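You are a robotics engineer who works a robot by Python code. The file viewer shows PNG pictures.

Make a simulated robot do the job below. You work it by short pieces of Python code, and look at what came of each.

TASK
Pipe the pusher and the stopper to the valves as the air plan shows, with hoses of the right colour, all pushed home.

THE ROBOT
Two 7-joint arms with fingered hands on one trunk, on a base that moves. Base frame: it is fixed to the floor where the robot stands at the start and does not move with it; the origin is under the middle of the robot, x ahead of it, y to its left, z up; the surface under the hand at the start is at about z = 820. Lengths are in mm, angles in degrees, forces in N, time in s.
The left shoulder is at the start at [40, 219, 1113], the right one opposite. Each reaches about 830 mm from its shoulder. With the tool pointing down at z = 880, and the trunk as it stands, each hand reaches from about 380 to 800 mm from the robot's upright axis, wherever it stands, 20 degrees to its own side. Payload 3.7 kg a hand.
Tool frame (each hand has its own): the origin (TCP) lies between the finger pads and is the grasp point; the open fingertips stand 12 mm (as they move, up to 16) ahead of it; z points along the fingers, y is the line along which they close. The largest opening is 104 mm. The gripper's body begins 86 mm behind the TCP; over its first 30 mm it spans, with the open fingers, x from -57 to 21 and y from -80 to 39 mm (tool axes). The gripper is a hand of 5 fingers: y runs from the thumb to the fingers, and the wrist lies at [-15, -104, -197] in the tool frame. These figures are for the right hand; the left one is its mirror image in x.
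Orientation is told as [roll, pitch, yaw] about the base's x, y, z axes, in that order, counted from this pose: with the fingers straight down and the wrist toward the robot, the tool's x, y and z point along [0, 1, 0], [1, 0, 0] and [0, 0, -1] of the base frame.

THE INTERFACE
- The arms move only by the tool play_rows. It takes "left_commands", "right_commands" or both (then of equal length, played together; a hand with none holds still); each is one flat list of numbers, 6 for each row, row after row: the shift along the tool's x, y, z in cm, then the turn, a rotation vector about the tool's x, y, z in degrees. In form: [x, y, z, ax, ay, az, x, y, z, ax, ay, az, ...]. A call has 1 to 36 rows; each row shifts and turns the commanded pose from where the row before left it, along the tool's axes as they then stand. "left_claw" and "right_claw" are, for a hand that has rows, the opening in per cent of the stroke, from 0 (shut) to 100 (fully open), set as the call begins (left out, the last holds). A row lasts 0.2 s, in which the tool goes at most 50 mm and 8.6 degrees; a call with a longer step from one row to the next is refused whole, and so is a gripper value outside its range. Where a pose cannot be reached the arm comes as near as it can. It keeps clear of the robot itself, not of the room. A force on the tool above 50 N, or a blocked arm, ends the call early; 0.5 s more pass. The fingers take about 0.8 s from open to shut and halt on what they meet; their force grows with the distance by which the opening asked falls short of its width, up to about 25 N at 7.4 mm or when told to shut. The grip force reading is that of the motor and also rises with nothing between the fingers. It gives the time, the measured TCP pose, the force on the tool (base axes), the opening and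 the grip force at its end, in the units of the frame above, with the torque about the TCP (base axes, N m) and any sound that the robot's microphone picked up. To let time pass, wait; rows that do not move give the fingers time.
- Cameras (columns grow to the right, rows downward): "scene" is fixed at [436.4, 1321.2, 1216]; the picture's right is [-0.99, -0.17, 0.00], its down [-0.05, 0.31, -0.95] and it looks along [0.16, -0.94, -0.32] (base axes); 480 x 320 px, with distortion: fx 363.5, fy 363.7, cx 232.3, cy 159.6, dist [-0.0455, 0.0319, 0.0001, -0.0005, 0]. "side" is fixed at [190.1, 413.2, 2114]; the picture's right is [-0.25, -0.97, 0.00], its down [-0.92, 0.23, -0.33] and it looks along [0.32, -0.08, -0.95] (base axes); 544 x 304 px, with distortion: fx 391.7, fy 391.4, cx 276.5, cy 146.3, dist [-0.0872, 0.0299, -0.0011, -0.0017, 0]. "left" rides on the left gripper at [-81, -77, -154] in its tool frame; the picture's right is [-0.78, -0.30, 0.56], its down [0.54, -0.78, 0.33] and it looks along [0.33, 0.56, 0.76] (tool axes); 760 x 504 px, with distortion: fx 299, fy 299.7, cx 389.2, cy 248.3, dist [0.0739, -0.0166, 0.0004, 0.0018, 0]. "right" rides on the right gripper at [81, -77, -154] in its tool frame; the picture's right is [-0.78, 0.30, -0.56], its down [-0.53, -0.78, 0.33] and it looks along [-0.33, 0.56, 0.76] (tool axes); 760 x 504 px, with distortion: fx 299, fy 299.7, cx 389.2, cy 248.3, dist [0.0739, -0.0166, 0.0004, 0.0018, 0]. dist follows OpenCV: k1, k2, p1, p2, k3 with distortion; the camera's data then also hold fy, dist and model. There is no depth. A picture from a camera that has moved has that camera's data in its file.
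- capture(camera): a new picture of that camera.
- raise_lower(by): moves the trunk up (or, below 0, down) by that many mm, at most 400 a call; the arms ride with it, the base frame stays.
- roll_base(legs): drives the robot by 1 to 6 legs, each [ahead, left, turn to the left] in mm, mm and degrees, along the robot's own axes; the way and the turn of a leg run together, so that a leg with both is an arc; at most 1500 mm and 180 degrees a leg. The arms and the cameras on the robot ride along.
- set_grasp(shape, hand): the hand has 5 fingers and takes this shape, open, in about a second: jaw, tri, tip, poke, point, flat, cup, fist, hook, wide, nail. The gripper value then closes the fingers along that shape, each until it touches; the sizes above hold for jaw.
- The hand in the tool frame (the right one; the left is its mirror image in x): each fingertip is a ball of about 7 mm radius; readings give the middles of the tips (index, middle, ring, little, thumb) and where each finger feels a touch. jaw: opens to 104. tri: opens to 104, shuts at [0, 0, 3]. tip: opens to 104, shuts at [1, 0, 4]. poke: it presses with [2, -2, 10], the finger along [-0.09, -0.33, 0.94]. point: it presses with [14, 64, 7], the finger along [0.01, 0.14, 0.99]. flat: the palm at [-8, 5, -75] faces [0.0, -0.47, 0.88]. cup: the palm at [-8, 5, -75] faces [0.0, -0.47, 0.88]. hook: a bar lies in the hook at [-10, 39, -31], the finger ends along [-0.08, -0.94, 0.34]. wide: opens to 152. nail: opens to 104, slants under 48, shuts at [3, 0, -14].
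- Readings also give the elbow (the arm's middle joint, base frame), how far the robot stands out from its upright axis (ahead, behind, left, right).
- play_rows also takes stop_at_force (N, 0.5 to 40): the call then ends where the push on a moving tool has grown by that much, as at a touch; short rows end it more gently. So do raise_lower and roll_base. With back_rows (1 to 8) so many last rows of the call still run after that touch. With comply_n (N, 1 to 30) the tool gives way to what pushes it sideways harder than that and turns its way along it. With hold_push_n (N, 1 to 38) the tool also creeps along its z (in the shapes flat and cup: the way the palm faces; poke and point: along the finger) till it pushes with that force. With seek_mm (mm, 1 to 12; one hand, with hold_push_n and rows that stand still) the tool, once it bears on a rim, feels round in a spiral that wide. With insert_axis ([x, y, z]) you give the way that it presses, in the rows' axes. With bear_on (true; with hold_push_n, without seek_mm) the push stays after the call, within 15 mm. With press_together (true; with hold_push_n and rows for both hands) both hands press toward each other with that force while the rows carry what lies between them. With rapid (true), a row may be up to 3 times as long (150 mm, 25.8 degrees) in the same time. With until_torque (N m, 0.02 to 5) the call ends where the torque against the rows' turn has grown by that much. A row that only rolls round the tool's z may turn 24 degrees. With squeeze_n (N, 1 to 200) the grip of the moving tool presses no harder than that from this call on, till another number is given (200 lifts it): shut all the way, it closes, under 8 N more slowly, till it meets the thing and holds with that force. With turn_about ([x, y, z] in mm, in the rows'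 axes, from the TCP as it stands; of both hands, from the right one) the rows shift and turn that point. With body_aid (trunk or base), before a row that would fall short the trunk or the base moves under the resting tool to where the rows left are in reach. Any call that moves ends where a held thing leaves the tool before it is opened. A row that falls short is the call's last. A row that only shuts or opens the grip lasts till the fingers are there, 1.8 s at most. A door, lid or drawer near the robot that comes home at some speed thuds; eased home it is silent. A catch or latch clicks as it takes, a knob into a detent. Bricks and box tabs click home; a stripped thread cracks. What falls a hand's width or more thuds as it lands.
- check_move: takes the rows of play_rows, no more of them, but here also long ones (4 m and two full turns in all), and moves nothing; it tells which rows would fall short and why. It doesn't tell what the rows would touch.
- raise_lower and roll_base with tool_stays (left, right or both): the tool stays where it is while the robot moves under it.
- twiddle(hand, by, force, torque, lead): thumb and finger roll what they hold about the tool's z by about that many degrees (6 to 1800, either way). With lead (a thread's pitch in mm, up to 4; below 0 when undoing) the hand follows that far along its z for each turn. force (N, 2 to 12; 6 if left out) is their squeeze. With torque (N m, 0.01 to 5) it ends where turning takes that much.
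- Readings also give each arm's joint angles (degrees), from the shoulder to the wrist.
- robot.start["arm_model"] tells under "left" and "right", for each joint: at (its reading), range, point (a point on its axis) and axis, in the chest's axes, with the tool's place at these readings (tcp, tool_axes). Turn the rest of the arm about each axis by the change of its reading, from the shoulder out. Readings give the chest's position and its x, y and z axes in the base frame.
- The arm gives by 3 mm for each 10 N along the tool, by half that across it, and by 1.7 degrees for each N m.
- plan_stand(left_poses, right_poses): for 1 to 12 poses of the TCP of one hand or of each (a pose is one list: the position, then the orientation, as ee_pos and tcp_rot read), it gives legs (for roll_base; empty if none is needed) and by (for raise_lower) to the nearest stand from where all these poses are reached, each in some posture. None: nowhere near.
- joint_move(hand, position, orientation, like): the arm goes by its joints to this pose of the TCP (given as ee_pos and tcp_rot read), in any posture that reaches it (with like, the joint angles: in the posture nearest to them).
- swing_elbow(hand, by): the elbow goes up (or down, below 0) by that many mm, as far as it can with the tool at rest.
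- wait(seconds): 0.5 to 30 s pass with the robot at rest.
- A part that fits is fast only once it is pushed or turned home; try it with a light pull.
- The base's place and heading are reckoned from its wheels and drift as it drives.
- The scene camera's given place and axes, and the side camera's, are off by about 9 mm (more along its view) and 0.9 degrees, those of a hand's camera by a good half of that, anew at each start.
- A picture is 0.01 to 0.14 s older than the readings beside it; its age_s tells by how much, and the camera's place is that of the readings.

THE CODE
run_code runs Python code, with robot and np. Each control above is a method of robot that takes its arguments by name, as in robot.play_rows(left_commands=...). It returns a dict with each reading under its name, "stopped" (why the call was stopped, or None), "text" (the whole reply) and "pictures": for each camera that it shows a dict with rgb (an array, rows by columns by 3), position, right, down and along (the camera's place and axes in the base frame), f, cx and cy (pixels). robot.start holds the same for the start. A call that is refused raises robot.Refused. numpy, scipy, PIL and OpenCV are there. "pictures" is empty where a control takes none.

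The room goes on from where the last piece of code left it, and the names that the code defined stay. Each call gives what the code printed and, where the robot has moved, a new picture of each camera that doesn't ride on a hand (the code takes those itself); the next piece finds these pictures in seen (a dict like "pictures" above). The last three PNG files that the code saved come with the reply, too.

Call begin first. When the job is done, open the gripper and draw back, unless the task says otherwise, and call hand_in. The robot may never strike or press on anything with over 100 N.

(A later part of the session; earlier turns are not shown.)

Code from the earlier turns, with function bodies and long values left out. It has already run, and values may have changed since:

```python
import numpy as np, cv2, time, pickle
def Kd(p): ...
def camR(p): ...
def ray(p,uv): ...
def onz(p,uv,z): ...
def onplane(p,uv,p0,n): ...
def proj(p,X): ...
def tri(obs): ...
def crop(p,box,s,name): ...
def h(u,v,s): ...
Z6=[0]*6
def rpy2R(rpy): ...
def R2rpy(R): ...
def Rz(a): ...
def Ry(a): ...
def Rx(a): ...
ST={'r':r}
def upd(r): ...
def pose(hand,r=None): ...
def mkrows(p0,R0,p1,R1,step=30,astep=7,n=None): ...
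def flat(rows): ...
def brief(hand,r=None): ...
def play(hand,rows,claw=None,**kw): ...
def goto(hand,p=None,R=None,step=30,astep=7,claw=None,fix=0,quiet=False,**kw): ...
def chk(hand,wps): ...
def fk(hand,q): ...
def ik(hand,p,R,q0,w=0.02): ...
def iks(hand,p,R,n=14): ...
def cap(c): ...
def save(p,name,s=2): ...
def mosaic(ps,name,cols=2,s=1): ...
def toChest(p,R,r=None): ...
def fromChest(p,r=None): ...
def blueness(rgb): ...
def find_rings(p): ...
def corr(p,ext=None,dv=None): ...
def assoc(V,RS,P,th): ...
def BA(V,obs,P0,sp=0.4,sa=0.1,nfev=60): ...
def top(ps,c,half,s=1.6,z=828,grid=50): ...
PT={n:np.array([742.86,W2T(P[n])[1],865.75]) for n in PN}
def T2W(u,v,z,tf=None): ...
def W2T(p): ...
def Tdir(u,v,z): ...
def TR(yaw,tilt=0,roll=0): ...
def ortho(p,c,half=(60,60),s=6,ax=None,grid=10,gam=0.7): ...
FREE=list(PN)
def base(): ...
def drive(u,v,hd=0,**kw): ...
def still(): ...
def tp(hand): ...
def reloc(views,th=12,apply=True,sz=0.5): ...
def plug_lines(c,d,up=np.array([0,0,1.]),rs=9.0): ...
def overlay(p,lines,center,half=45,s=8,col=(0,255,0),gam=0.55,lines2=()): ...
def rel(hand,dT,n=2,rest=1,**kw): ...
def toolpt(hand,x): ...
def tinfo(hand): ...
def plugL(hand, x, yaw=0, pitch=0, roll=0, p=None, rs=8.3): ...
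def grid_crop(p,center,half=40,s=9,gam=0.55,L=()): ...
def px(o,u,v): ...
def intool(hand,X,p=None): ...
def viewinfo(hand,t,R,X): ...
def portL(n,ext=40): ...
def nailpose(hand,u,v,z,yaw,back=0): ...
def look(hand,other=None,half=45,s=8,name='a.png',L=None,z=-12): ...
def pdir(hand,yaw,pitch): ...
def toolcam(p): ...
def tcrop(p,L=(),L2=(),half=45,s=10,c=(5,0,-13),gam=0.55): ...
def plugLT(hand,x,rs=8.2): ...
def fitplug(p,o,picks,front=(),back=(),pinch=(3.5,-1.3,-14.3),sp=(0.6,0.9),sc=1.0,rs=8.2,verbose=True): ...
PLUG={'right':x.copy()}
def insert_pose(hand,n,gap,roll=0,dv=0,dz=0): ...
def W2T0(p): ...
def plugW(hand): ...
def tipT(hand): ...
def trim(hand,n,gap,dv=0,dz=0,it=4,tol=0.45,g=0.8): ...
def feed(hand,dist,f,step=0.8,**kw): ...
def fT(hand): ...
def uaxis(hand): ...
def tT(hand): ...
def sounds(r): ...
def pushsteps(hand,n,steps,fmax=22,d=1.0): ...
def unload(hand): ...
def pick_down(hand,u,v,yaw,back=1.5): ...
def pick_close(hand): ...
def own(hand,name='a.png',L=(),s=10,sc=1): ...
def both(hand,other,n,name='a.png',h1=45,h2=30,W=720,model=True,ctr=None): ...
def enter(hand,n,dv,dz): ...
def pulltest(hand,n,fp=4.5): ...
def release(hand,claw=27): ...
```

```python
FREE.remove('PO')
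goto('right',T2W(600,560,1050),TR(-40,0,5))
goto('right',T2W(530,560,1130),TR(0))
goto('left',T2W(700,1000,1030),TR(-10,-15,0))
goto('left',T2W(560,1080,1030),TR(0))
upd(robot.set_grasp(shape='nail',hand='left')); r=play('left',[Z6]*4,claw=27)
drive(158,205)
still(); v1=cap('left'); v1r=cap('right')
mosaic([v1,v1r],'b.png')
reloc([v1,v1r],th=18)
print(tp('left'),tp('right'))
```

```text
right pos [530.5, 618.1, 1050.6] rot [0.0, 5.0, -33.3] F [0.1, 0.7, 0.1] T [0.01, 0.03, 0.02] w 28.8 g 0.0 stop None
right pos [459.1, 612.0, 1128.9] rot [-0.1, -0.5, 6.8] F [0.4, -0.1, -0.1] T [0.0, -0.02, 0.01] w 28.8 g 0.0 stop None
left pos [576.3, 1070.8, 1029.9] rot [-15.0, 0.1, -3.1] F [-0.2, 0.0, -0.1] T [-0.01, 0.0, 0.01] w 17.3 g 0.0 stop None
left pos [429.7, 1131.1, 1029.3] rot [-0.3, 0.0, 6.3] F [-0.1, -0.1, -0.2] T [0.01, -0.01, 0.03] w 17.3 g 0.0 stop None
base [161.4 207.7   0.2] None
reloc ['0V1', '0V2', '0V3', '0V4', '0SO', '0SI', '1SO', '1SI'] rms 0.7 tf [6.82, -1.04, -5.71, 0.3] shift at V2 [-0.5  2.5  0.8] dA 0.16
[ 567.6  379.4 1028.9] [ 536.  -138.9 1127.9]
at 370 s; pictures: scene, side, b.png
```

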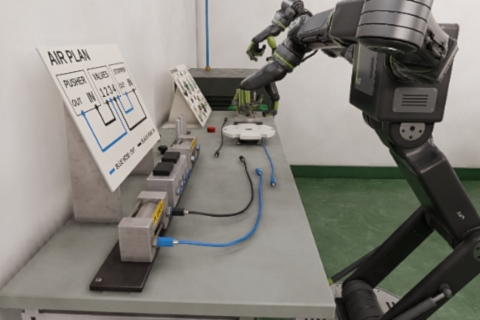

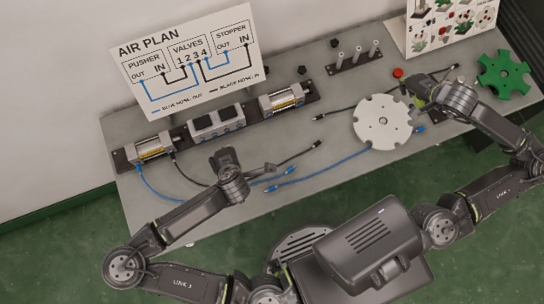

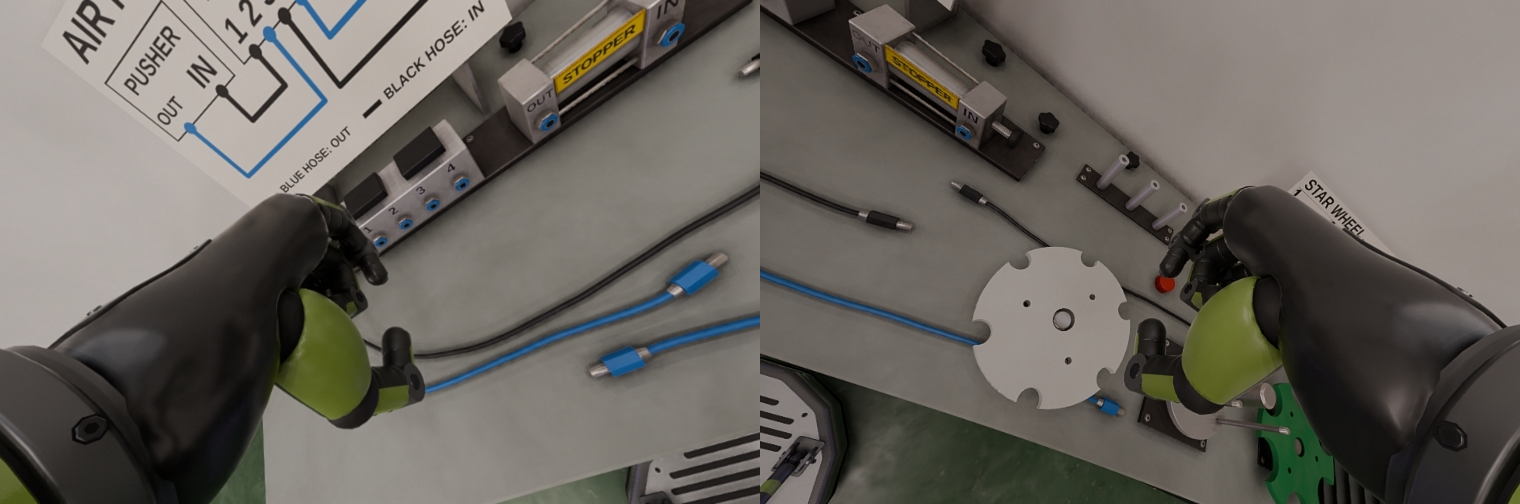

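```python
goto('right',T2W(500,-230,1170),TR(0))
goto('left',T2W(590,330,930),TR(40,-10,10)); still(); v2=cap('left')
goto('left',T2W(590,200,920),TR(20,0,0)); still(); v3=cap('left')
goto('left',T2W(600,100,890),TR(10,0,0)); still(); v4=cap('left')
reloc([v1,v2,v3,v4])
c=W2T(onz(corr(v1r),(124,221),826.7)); print(c)
mosaic([ortho(p,T2W(round(c[0]),round(c[1]),826.7),half=(50,40),s=7) for p in [v3,v4]],'a.png')
print(ST['r']['left_joint angles'])
```

```text
right pos [522.3, -175.1, 1171.5] rot [0.2, -0.1, 7.0] F [-0.2, 0.6, 0.5] T [0.04, -0.02, 0.02] w 28.8 g 0.0 stop None
left pos [547.5, 394.6, 930.3] rot [-10.3, 10.0, 45.3] F [0.5, 0.9, 0.1] T [0.0, 0.0, 0.02] w 27.5 g 0.1 stop None
left pos [560.0, 264.3, 917.6] rot [-0.2, -0.2, 26.8] F [0.1, 0.4, -0.2] T [-0.05, 0.03, 0.0] w 27.5 g 0.0 stop None
left pos [583.7, 164.6, 889.5] rot [0.0, -0.2, 17.0] F [0.4, 0.2, -0.2] T [0.0, -0.02, 0.01] w 27.5 g 0.1 stop None
reloc ['0V1', '0V2', '0V3', '0V4', '0SO', '0SI', '1V1', '1V2', '1V3', '1V4', '1SO', '2V4', '2SO', '2SI', '3SI'] rms 0.67 tf [6.45, -1.78, -0.95, -0.24] shift at V2 [ 2.4  0.3 -0.5] dA -0.37
[600.7  77.3 826.9]
[88.9, -3.8, -103.4, 94.2, -127.2, 90.0, -67.3]
at 379 s; pictures: scene, side, a.png
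```

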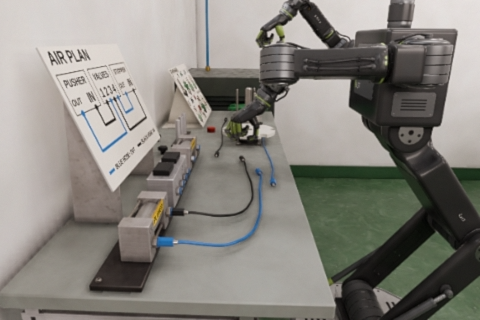

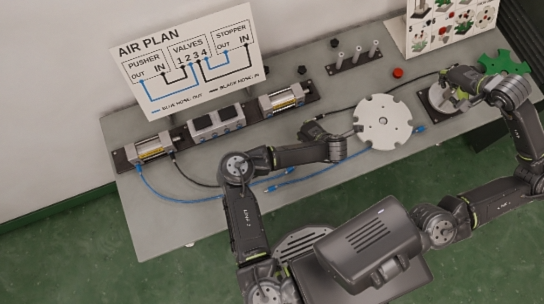

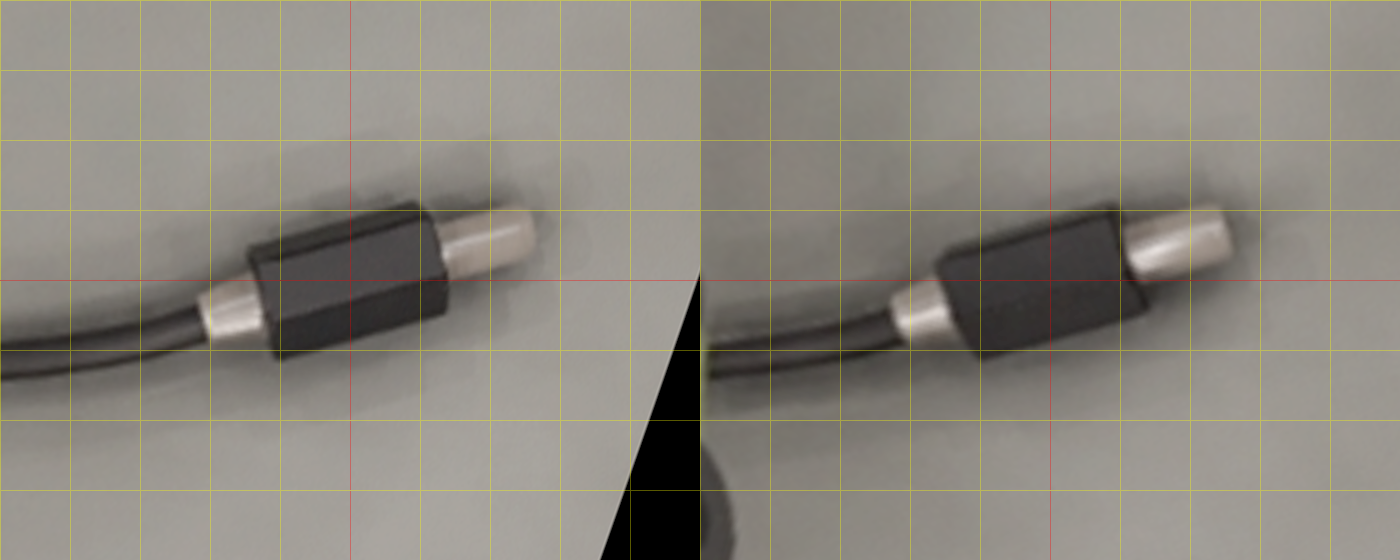

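```python
if pick_down('left',601,77.5,15,back=2):
    p0=cap('left')
    if pick_close('left'):
        r=goto('left',T2W(600,100,900),None,step=8)
        upd(robot.wait(seconds=1)); p1=cap('left')
        mosaic([tcrop(p0,s=7)[0],tcrop(p1,s=7)[0]],'a.png')
```

```text
left pos [585.4, 145.9, 812.7] rot [-0.4, -0.4, 21.5] F [0.07, 0.17, 1.34] T [0.0, 0.0, -0.03] w 28.3 g 0.1 stop None
   >> left_touch: [[-6.4, 16.1, -7.6], -, -, -, [-1.2, -21.8, -6.8]]
  T [600.   80.  812.9] tips [[-2.7, 20.5, -14.3], [9.8, -4.4, -46.7], [-2.1, -22.3, -14.8]]
left pos [585.5, 145.8, 812.5] rot [-0.4, -0.5, 21.5] F [0.49, 0.21, 2.96] T [-0.02, -0.02, 0.03] w 13.0 g 4.6 stop None
   >> left_touch: [[-3.5, 11.2, -12.8], -, -, -, [-3.7, -9.6, -13.1]]
left pos [584.7, 146.8, 825.3] rot [-0.3, -0.5, 21.4] F [-0.04, -0.05, -0.03] T [0.0, 0.04, 0.05] w 8.7 g 24.6 stop None
   >> left_touch: [[-5.6, 7.5, -14.8], -, -, -, [-6.1, -9.1, -15.2]]
  T [599.4  80.9 825.5] tips [[-3.2, 11.5, -13.1], [8.4, -2.0, -58.3], [-5.5, -14.4, -15.3]]
left pos [583.9, 166.9, 901.7] rot [-0.3, -0.5, 21.4] F [0.0, 0.7, -0.3] T [0.01, -0.03, 0.02] w 8.7 g 24.3 stop None
   >> left_touch: [[-3.3, 6.2, -14.6], -, -, -, [-5.2, -8.3, -15.7]]
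at 397 s; pictures: scene, side, a.png
```

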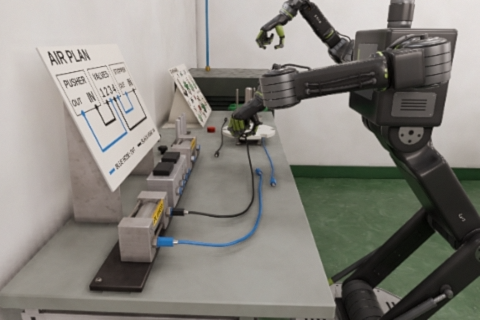

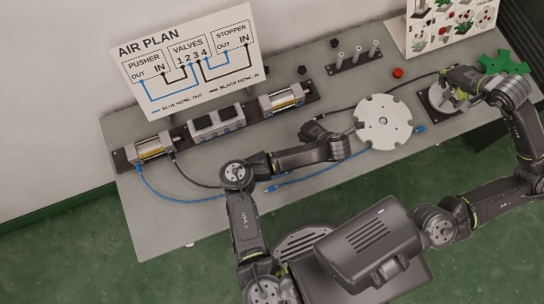

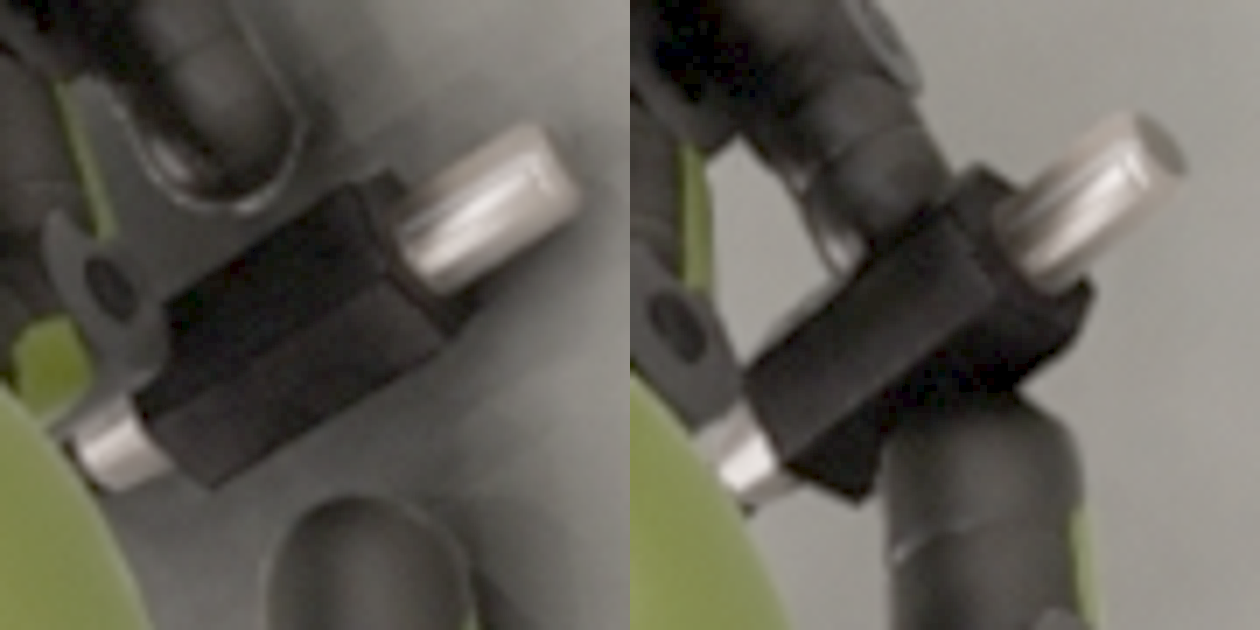

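```python
r=goto('left',T2W(625,200,960),TR(35),step=10,astep=3)
if not r['stopped']: r=goto('left',T2W(640,310,970),TR(60),step=10,astep=3)
still(); p1=cap('left'); pr=cap('right'); mosaic([p1,pr],'b.png')
```

```text
left pos [596.1, 266.9, 958.9] rot [0.4, 0.3, 41.7] F [-1.1, 0.9, -1.5] T [0.0, -0.01, 0.0] w 8.7 g 23.6 stop None
   >> left_touch: [[-2.6, 6.9, -14.6], -, -, -, [-2.8, -9.1, -15.0]]
left pos [598.2, 378.8, 971.9] rot [0.0, -0.1, 66.2] F [0.7, -0.4, -0.4] T [-0.01, -0.02, 0.02] w 8.6 g 24.1 stop None
   >> left_touch: [[-3.1, 6.5, -15.7], -, -, -, [-1.9, -9.2, -16.3]]
at 403 s; pictures: scene, side, b.png
```

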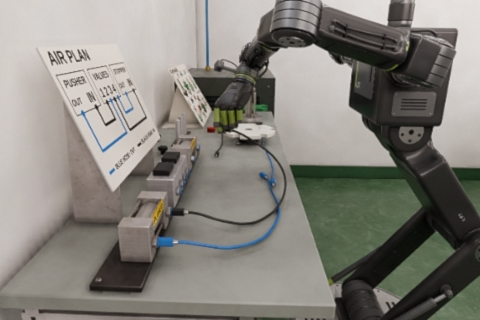

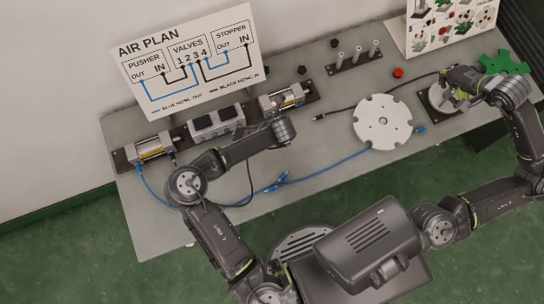

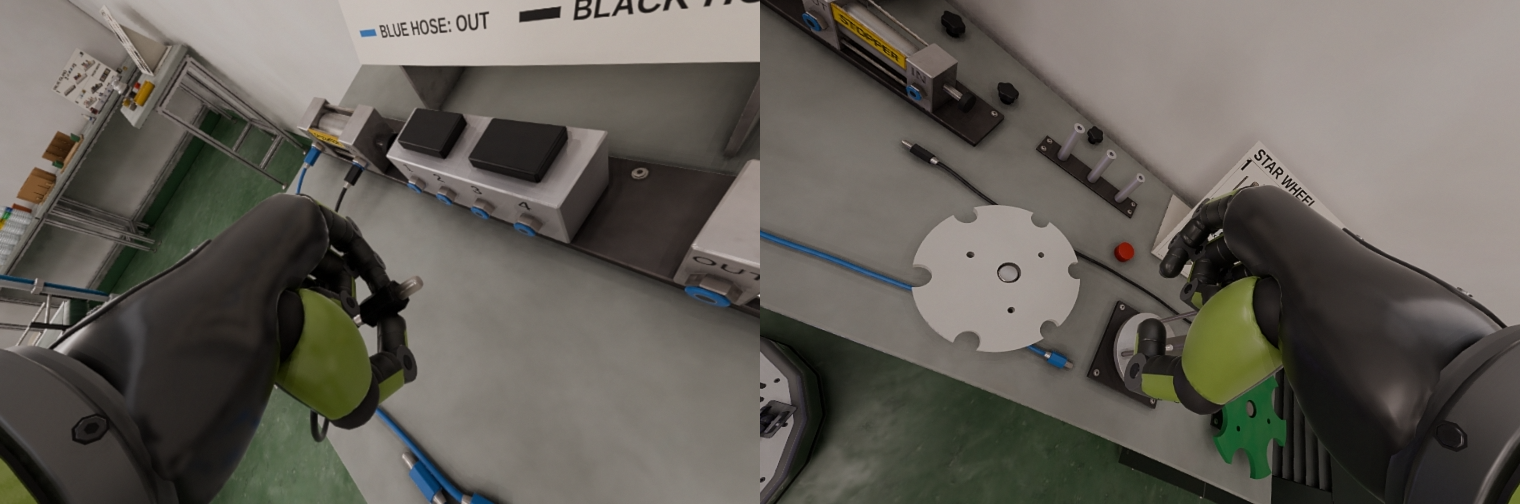

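```python
r=goto('left',T2W(668,446,940),TR(90,-8,5),step=10,astep=3)
if not r['stopped']: r=goto('left',T2W(668,446,858),TR(90,0,5),step=8,astep=3)
upd(robot.wait(seconds=1)); pa,o=own('left'); print(ST['r']['left_joint angles']); save(pa,'b.png',1)
```

```text
left pos [613.4, 516.7, 937.7] rot [-8.1, 5.1, 95.9] F [-0.4, -0.2, -0.2] T [-0.02, 0.0, 0.03] w 0.0 g 24.2 stop None
   >> left_touch: [-, [6.7, 3.3, -32.0], -, -, -]
left pos [610.9, 517.3, 857.3] rot [0.1, 5.1, 96.8] F [-0.7, -0.4, -0.4] T [0.0, 0.01, -0.03] w 0.0 g 23.9 stop None
   >> left_touch: [-, [7.7, 3.6, -32.5], -, -, -]
[93.5, 30.7, -115.1, 87.2, -103.3, 93.7, -32.2]
at 410 s; pictures: scene, side, a.png, b.png
```

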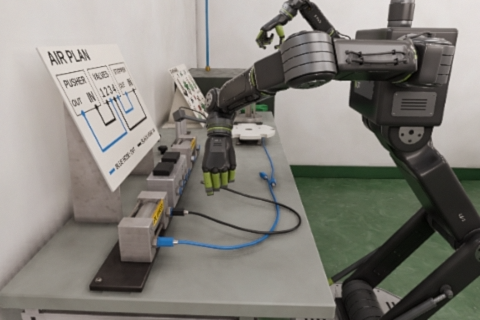

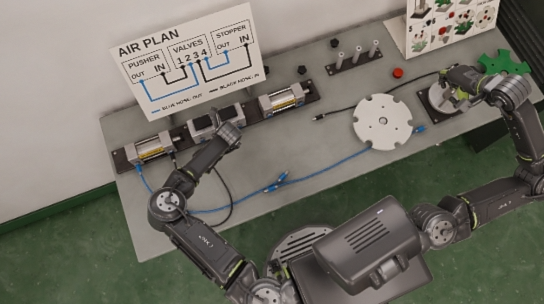

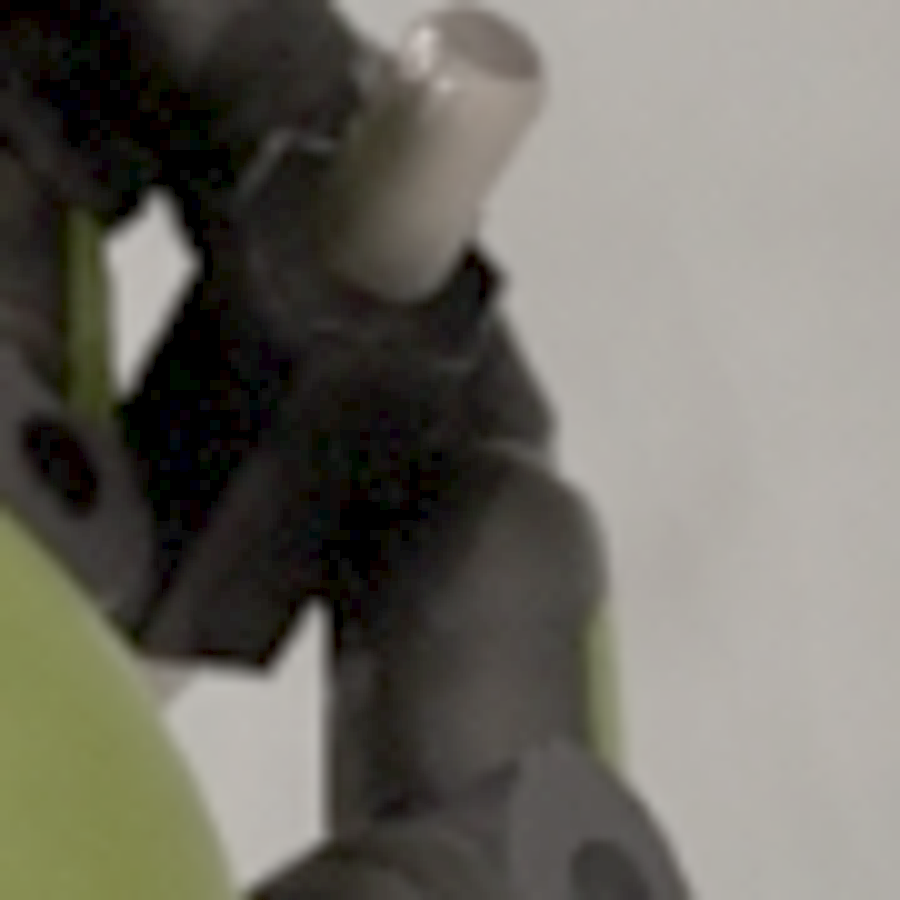

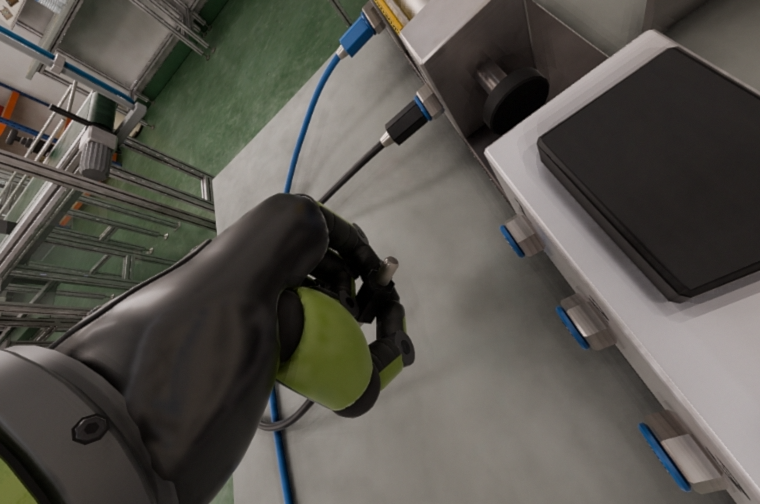

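```python
r=goto('left',T2W(650,400,830),TR(75,0,0),step=8,astep=3)
r=goto('left',T2W(650,400,816),None,step=2,stop_at_force=3)
r=play('left',[Z6]*3,claw=12,squeeze_n=5); r=play('left',[Z6]*3,claw=22); r=play('left',[Z6]*4,claw=35); brief('left')
p0=cap('left')
r=rel('left',(0,0,40),n=10,stop_at_force=4); brief('left')
r=goto('left',T2W(610,400,910),TR(50,0,0),step=10); still(); p1=cap('left'); mosaic([p0,p1],'b.png')
```

```text
left pos [598.0, 469.7, 829.8] rot [-0.2, -0.3, 81.2] F [-0.2, 0.1, -0.1] T [0.0, 0.01, 0.01] w 0.0 g 23.8 stop None
   >> left_touch: [-, [6.6, 3.2, -32.7], -, -, -]
left pos [599.6, 470.3, 815.3] rot [-0.2, -0.2, 81.2] F [0.5, 0.3, -0.2] T [-0.02, 0.0, 0.02] w 0.0 g 24.5 stop None
   >> left_touch: [-, [6.1, 3.2, -33.0], -, -, -]
left pos [599.6, 470.4, 815.3] rot [-0.2, -0.2, 81.2] F [0.0, -0.02, 0.02] T [-0.01, -0.02, -0.01] w 36.3 g 0.0 stop None
left pos [598.3, 470.9, 856.2] rot [-0.2, -0.2, 81.2] F [-0.7, -0.3, 0.7] T [0.01, 0.01, -0.01] w 36.3 g 0.1 stop None
left pos [560.7, 464.4, 909.5] rot [0.0, 0.0, 56.4] F [-0.5, 0.4, 0.1] T [-0.04, 0.02, 0.03] w 36.3 g 0.0 stop None
at 423 s; pictures: scene, side, b.png
```

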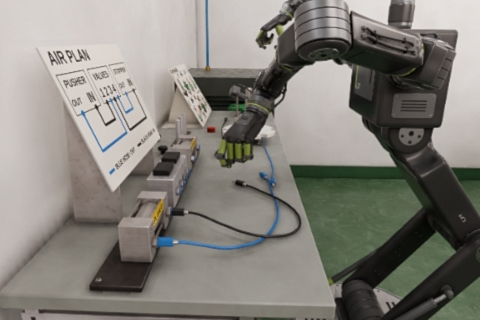

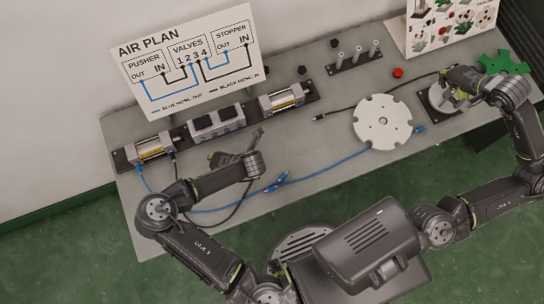

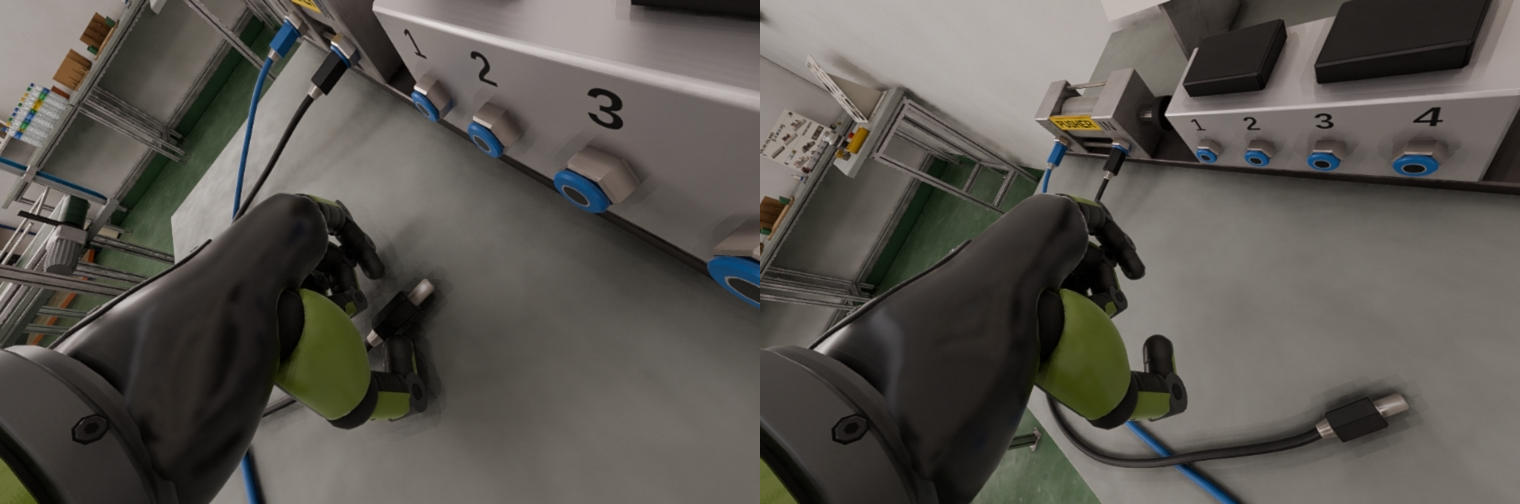

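```python
c=W2T(onz(corr(p1),(597,418),826.7)); print(c)
goto('left',T2W(c[0]-10,c[1]+15,880),TR(50,0,0),claw=27); still(); p2=cap('left')
cc=np.round(c); print(cc)
mosaic([ortho(p,T2W(cc[0],cc[1],826.7),half=(50,40),s=7) for p in [p1,p2]],'a.png')
```

```text
[604.2 298.8 826.9]
left pos [553.0, 377.0, 880.0] rot [0.2, -0.2, 56.6] F [0.6, -0.5, -0.5] T [0.03, -0.04, 0.01] w 27.9 g 0.1 stop None
[604. 299. 827.]
at 424 s; pictures: scene, side, a.png
```

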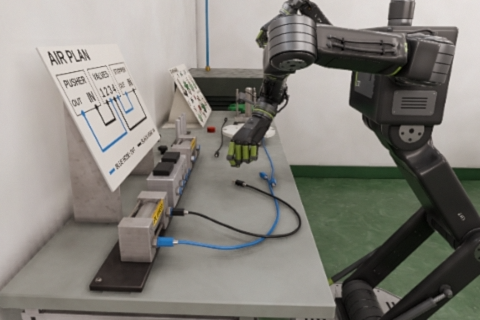

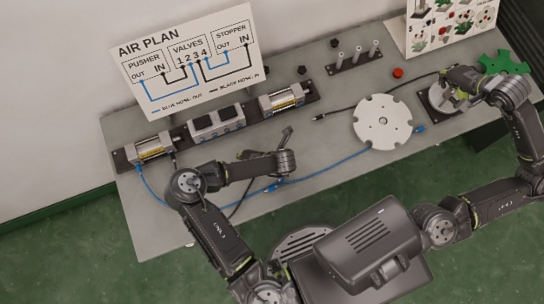

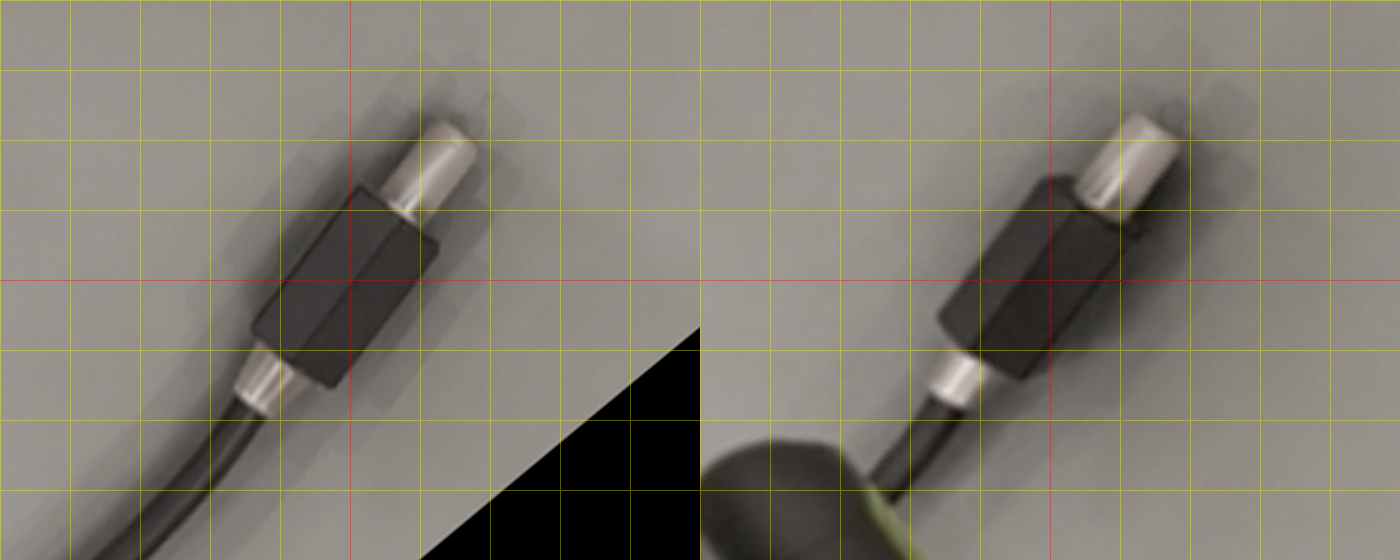

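```python
def pick_close2(hand,up=2.2):
    r=play(hand,[[0,0,-up/20,0,0,0]]*2+[Z6])
    r=play(hand,[Z6]*7,claw=0,squeeze_n=5); brief(hand); tinfo(hand)
    if r['stopped']: return False
    r=play(hand,[[0,0,-0.3,0,0,0]]*4+[Z6]*2)
    if r['stopped']: brief(hand); return False
    for sq in [10,16,24]:
        r=play(hand,[Z6]*5,claw=0,squeeze_n=sq)
        if r['stopped']: brief(hand); return False
    r=upd(robot.wait(seconds=1.5)); brief(hand); tinfo(hand); return True
if pick_down('left',603.5,299.7,52.4,back=2):
    p0=cap('left')
    if pick_close2('left'):
        p1=cap('left')
        mosaic([tcrop(p0,s=7)[0],tcrop(p1,s=7)[0]],'a.png')
```

```text
left pos [562.8, 368.3, 814.2] rot [0.1, -0.1, 58.7] F [0.04, -0.02, 1.63] T [0.02, -0.06, 0.02] w 27.9 g 0.1 stop None
   >> left_touch: [[-6.3, 16.4, -6.8], -, -, -, -]
  T [602.5 303.5 814.4] tips [[-1.0, 21.3, -13.7], [8.7, -3.4, -46.9], [-1.8, -21.6, -15.4]]
left pos [561.3, 367.5, 814.4] rot [0.1, 0.0, 58.8] F [-0.02, -0.15, 0.04] T [0.04, -0.03, 0.03] w 10.3 g 5.0 stop None
   >> left_touch: [[-2.3, 7.8, -12.7], -, -, -, [-2.6, -7.7, -16.4]]
  T [600.9 302.9 814.6] tips [[-3.0, 11.3, -13.7], [9.2, -3.5, -57.2], [-3.0, -13.7, -14.4]]
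left pos [562.1, 367.1, 826.3] rot [0.1, 0.0, 58.8] F [0.2, -0.09, -0.11] T [0.02, -0.03, 0.03] w 7.6 g 24.1 stop None
   >> left_touch: [[-4.2, 6.5, -13.1], -, -, -, [-3.9, -8.5, -15.7]]
  T [601.7 302.4 826.5] tips [[-3.6, 10.5, -12.9], [8.8, -2.9, -59.2], [-3.8, -13.2, -15.6]]
at 439 s; pictures: scene, side, a.png
```

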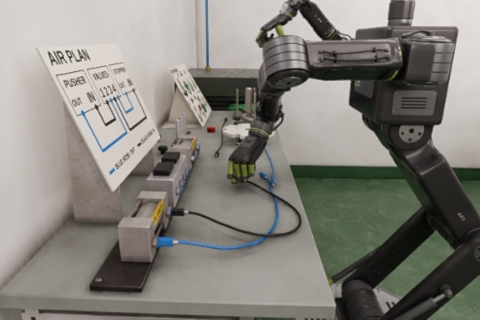

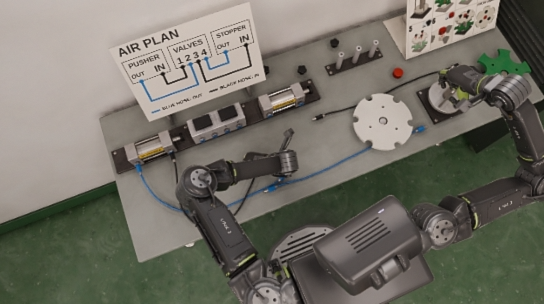

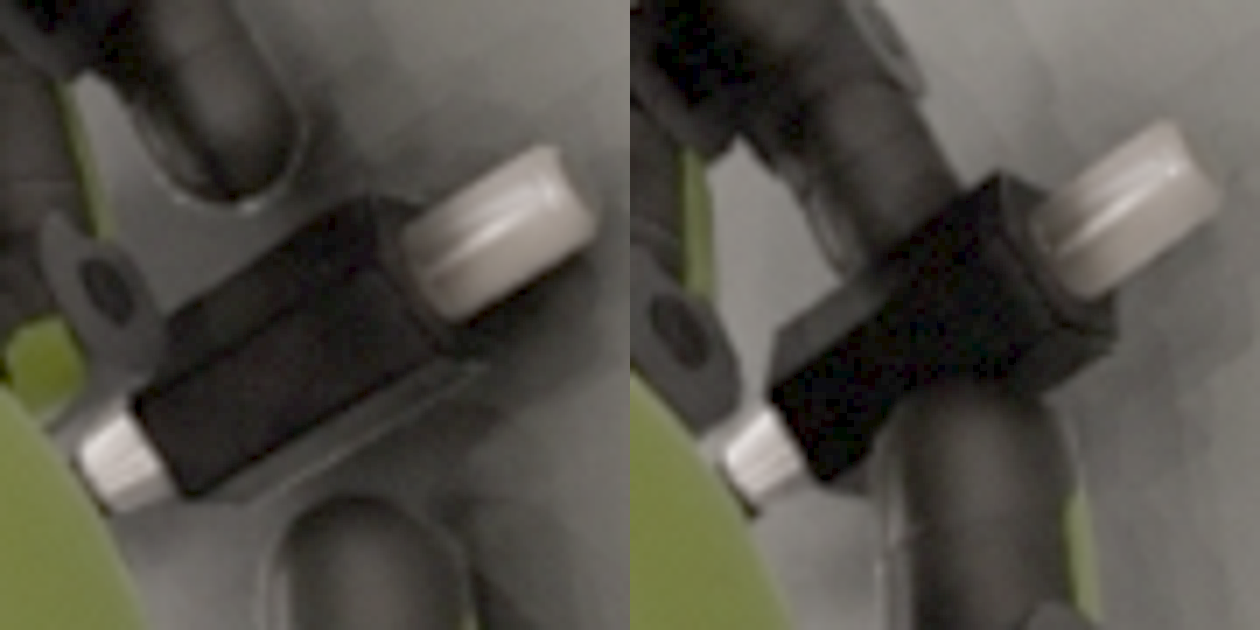

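```python
def carry(hand,wps,wmin=6.0,step=8,astep=3):
    for p,R in wps:
        r=goto(hand,p,R,step=step,astep=astep)
        if r['stopped'] or r[hand+'_gripper_width']<wmin: print('GRIP/STOP PROBLEM'); return False
    return True
ok=carry('left',[(T2W(635,375,836),TR(72)),(T2W(668,446,850),TR(90,0,3))])
upd(robot.wait(seconds=1)); pa,o=own('left'); print(ST['r']['left_joint angles'])
```

```text
left pos [585.8, 443.5, 835.8] rot [-0.2, -0.4, 78.6] F [-0.6, -0.2, 0.2] T [0.01, -0.03, 0.03] w 7.6 g 24.3 stop None
   >> left_touch: [[-3.7, 7.0, -13.1], -, -, -, [-3.3, -8.3, -16.3]]
left pos [611.8, 517.2, 850.4] rot [0.3, 3.0, 96.5] F [0.2, 0.4, -0.1] T [0.0, 0.03, 0.03] w 7.6 g 23.4 stop None
   >> left_touch: [[-3.9, 6.1, -14.1], -, -, -, [-2.9, -7.9, -14.9]]
[92.3, 28.7, -116.1, 85.6, -104.4, 94.0, -31.6]
at 446 s; pictures: scene, side, a.png
```

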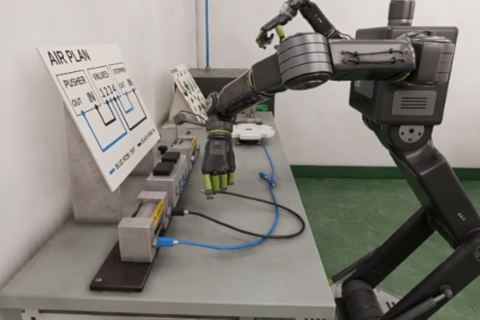

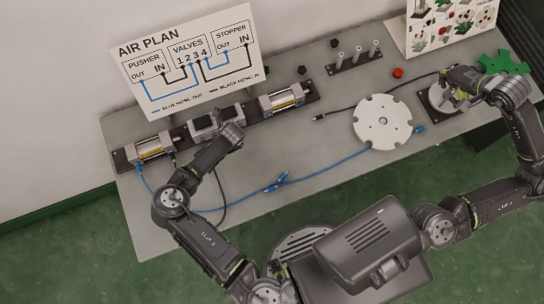

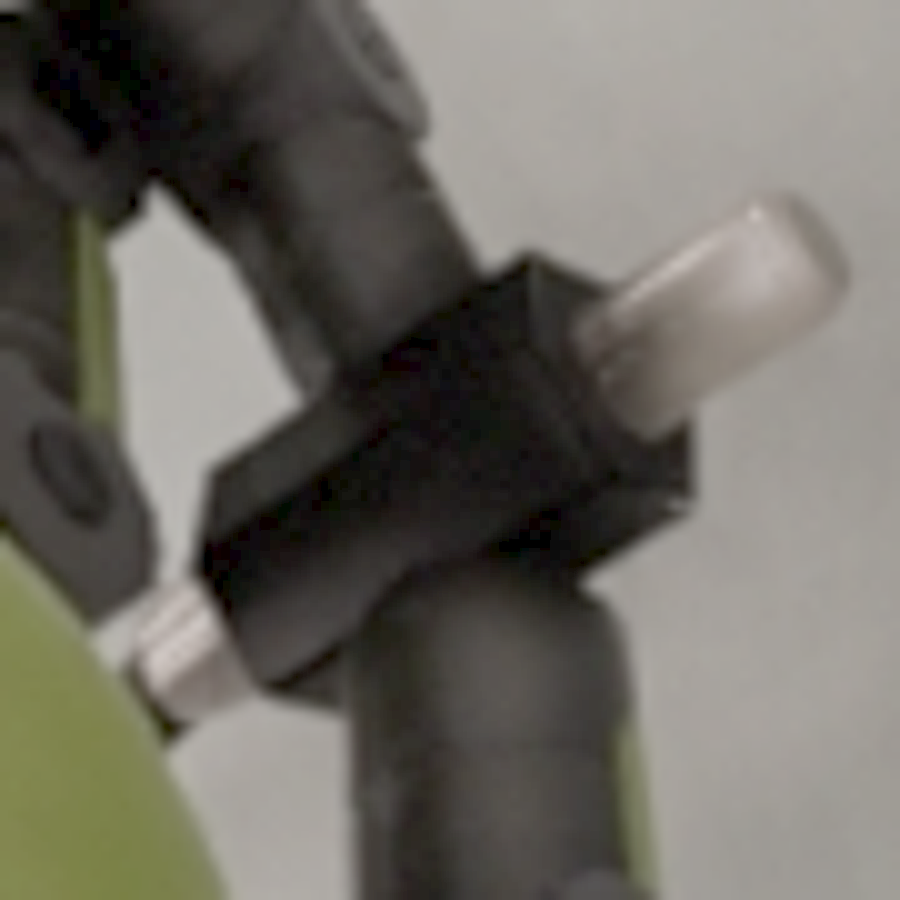

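```python
x=fitplug(pa,o,[(27,(810,245)),(-21,(172,668))],front=[(530,255),(530,345),(615,482),(695,505)],back=[(213,470),(198,555),(262,690)],pinch=(3.5,-1.1,-14.3))
PLUG['left']=x
p,R=insert_pose('left','V1',33,roll=3); r=goto('left',p,R,step=4,astep=2)
still(); pa=cap('left')
def lineup(hand,n,p,half=60):
    tt,dd=tipT(hand); L=plugW(hand)
    im=overlay(p,[L[0],L[2],L[3]],T2W(*((tt+PT[n])/2))-Tdir(6,0,0),half=half,s=900//(2*half),lines2=portL(n,ext=max(5,PT[n][0]-tt[0]))+[T2W(*(PT[n]+[1.5,0,0]))+9.5*np.array([np.cos(t)*Tdir(0,1,0)+np.sin(t)*np.array([0,0,1.]) for t in np.linspace(0,2*np.pi,33)])])
    mosaic([im],'a.png',cols=1); print('tip-port',tt-PT[n],'dir',np.round(np.degrees(dd[1:]),1))
lineup('left','V1',pa,half=75)
```

```text
plug centre [ -3.6  -1.2 -13.3] yaw,pitch,roll [-1.  -4.2 27.9] tip [-30.6  -1.6 -15.3] res [ 0.5  0.5  1.1 -1.3  0.9 -0.5 -0.2 -0.2 -0.4 -0.7  0.4  0.  -0.5  0.1 -1.4  1.4 -0.1  0.4] sd [0.4 0.4 0.7 0.6 0.9 1.6]
left pos [623.9, 519.7, 851.8] rot [4.4, 3.5, 97.5] F [1.0, 0.3, -0.8] T [0.0, -0.03, 0.02] w 7.7 g 23.9 stop None
   >> left_touch: [[-4.3, 5.4, -14.2], -, -, -, [-3.1, -8.5, -15.6]]
tip-port [-31.1   0.6  -0.8] dir [-0.  -0.2]
at 447 s; pictures: scene, side, a.png
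```

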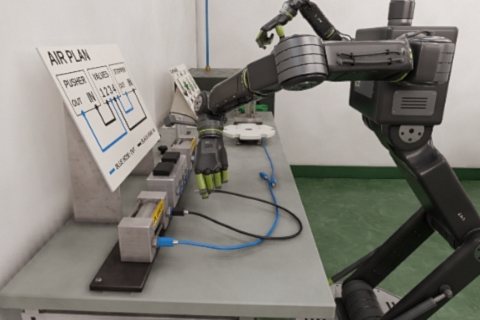

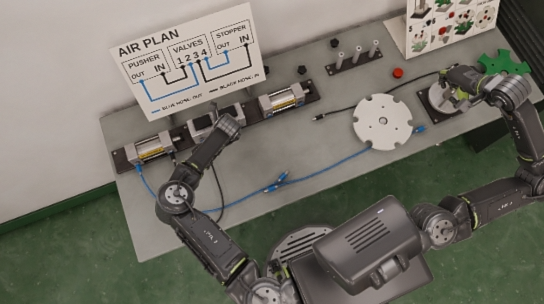

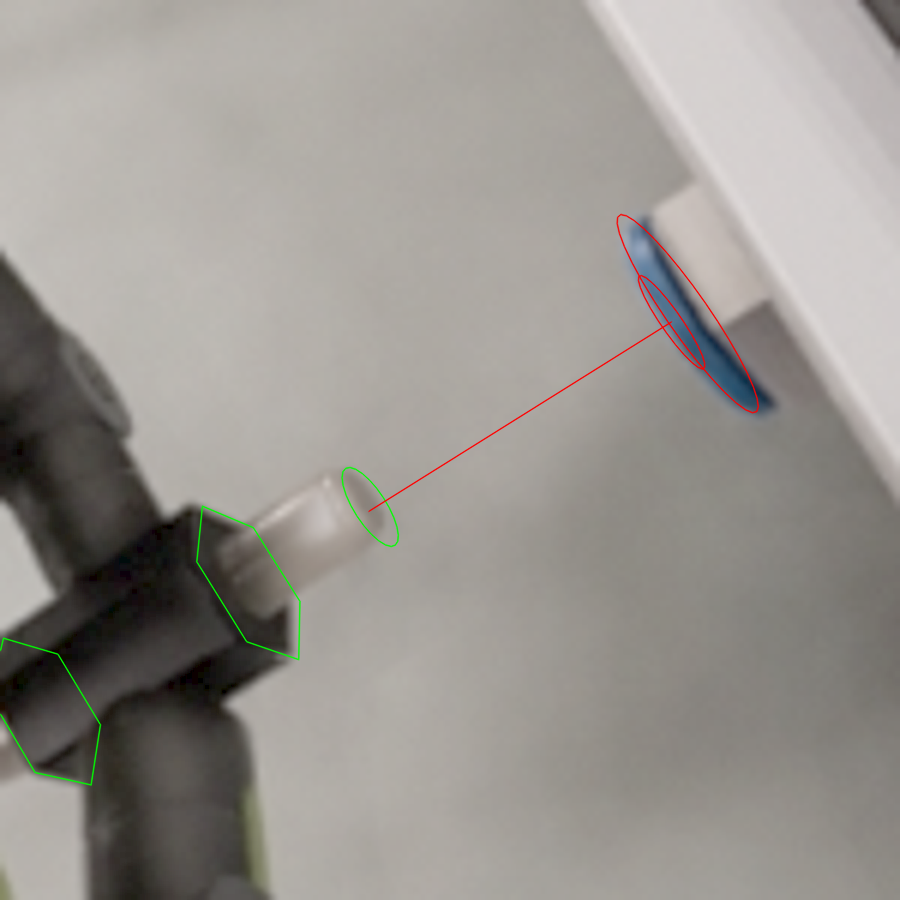

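```python
def enter(hand,n,dv,dz):
    gap=PT[n][0]-tipT(hand)[0][0]
    r=rel(hand,(gap-5,dv,dz),n=max(2,int(gap/4)),rest=2,stop_at_force=5); print('near',tipT(hand)[0]-PT[n],r['stopped'])
    if r['stopped']: return False
    r=feed(hand,22,6); still(); t=tipT(hand)[0]-PT[n]; print('fed',t,fT(hand),sounds(r))
    if t[0]<2.5:
        r=play(hand,[Z6]*10,hold_push_n=9,seek_mm=3,insert_axis=uaxis(hand)); brief(hand); still(); t=tipT(hand)[0]-PT[n]; print('seek',t,fT(hand))
    return t[0]>2.5
ok=enter('left','V1',-2.0,0.5); print(ok); brief('left')
pa=cap('left'); lineup('left','V1',pa)
```

```text
near [-5.7 -2.2 -1. ] None
fed [ 6.  -0.6 -0.5] [ 0.7 -0.8 -1.4] []
True
left pos [660.8, 522.9, 852.1] rot [4.4, 3.2, 97.4] F [0.77, -0.68, -1.37] T [-0.06, 0.01, -0.01] w 7.7 g 23.5 stop None
   >> left_touch: [[-3.6, 6.0, -14.5], -, -, -, [-3.6, -9.2, -14.5]]
tip-port [ 6.  -0.6 -0.5] dir [-0.  -0.2]
at 454 s; pictures: scene, side, a.png
```

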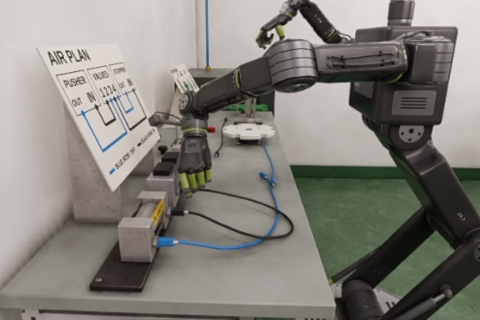

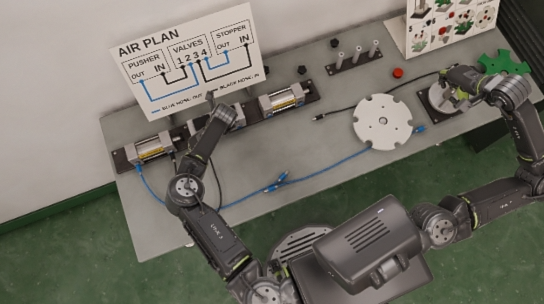

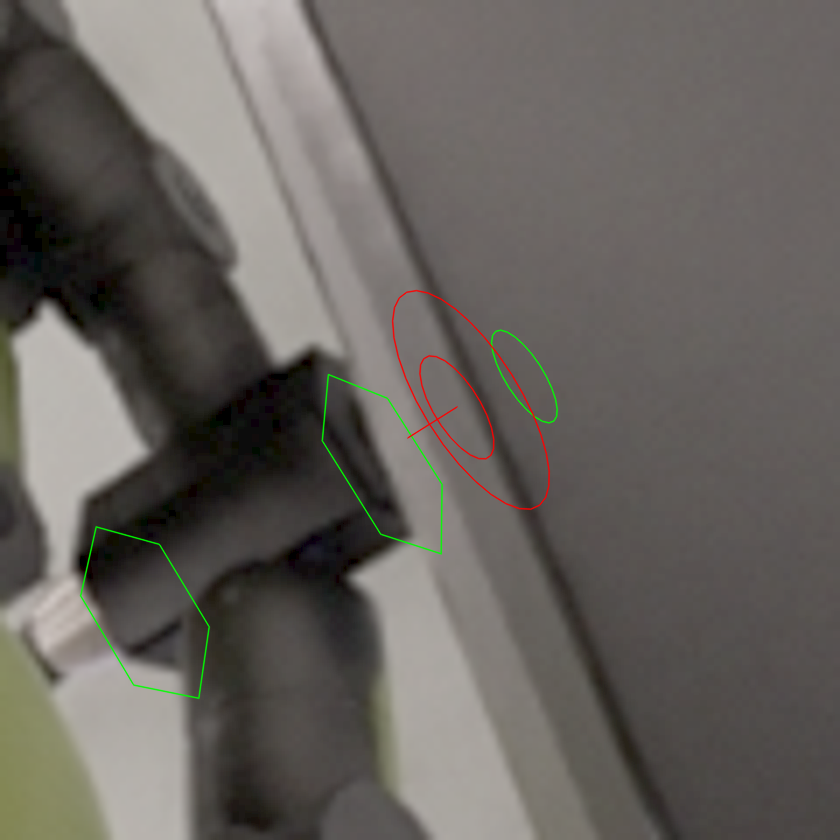

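```python
print(pa['tR'].T@(pa['position']-pa['tp']))
r=feed('left',8,5); print(tipT('left')[0]-PT['V1'],fT('left'))
def pushhome(hand,n,fmax=21,ffin=18):
    snap=False
    for k in range(26):
        r=rel(hand,(1.0,0,0),n=2,rest=3); F=fT(hand); s=sounds(r); snap=snap or any('snap' in q for q in s)
        print(k,'tip',tipT(hand)[0]-PT[n],'F',F,'Ty',round(tT(hand)[1],2),'w',r[hand+'_gripper_width'],s,r['stopped'] or '')
        if r['stopped'] or -F[0]>fmax or (snap and not s and -F[0]>ffin) or r[hand+'_gripper_width']<5 or np.abs(F[1:]).max()>8 or (tipT(hand)[0]-PT[n])[0]>18: break
    return snap
snap=pushhome('left','V1'); print(snap)
pa,o=own('left',L=plugLT('left',PLUG['left'])[2:4],s=7)
```

```text
[ -80.7  -74.8 -154.6]
[ 7.8 -0.7 -1.5] [-2.4  0.6 -0.9]
0 tip [ 7.9 -0.8 -1.1] F [-2.7  0.5 -1.8] Ty -0.05 w 7.7 [] 
1 tip [ 8.3 -1.7 -1.1] F [-6.1  0.6 -1. ] Ty -0.06 w 7.6 [] 
2 tip [ 8.8 -1.3 -1. ] F [-7.5  0.4 -0.8] Ty -0.1 w 7.6 [] 
3 tip [ 8.9 -1.5 -2. ] F [-8.   0.8 -0.7] Ty -0.09 w 7.6 [] 
4 tip [ 9.3 -1.5 -2. ] F [-9.6  0.8 -1. ] Ty -0.12 w 7.6 [] 
5 tip [10.  -1.3 -0.3] F [-9.9  1.1 -0.8] Ty -0.17 w 7.6 [] 
6 tip [ 9.   0.3 -1.9] F [-11.3   1.4  -0.1] Ty -0.18 w 7.6 [] 
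7 tip [ 9.3  0.5 -1.5] F [-12.6   1.3  -0.4] Ty -0.16 w 7.6 [] 
8 tip [10.6 -0.5  0.3] F [-14.2   0.9  -1. ] Ty -0.18 w 7.6 [] 
9 tip [10.9 -0.6  0. ] F [-15.4   0.9  -0.4] Ty -0.21 w 7.7 [] 
10 tip [16.1 -0.3 -0.7] F [-12.3   1.   -1. ] Ty -0.15 w 7.3 ['heard: snap'] 
11 tip [16.5 -0.4 -1.1] F [-12.4   1.   -0.1] Ty -0.15 w 7.3 [] 
12 tip [15.  -1.7 -1.2] F [-13.8   1.2  -0.9] Ty -0.22 w 7.2 [] 
13 tip [15.4 -1.7 -1.4] F [-15.3   1.5   0.3] Ty -0.26 w 6.9 [] 
14 tip [17.8 -0.8 -0.8] F [-16.    0.6  -0.8] Ty -0.22 w 7.0 [] 
15 tip [17.9 -0.8 -0.8] F [-17.1   0.7  -1.1] Ty -0.26 w 7.0 [] 
16 tip [18.2 -0.8 -0.8] F [-19.9   0.9  -0.9] Ty -0.3 w 7.0 [] 
True
at 474 s; pictures: scene, side, a.png
```

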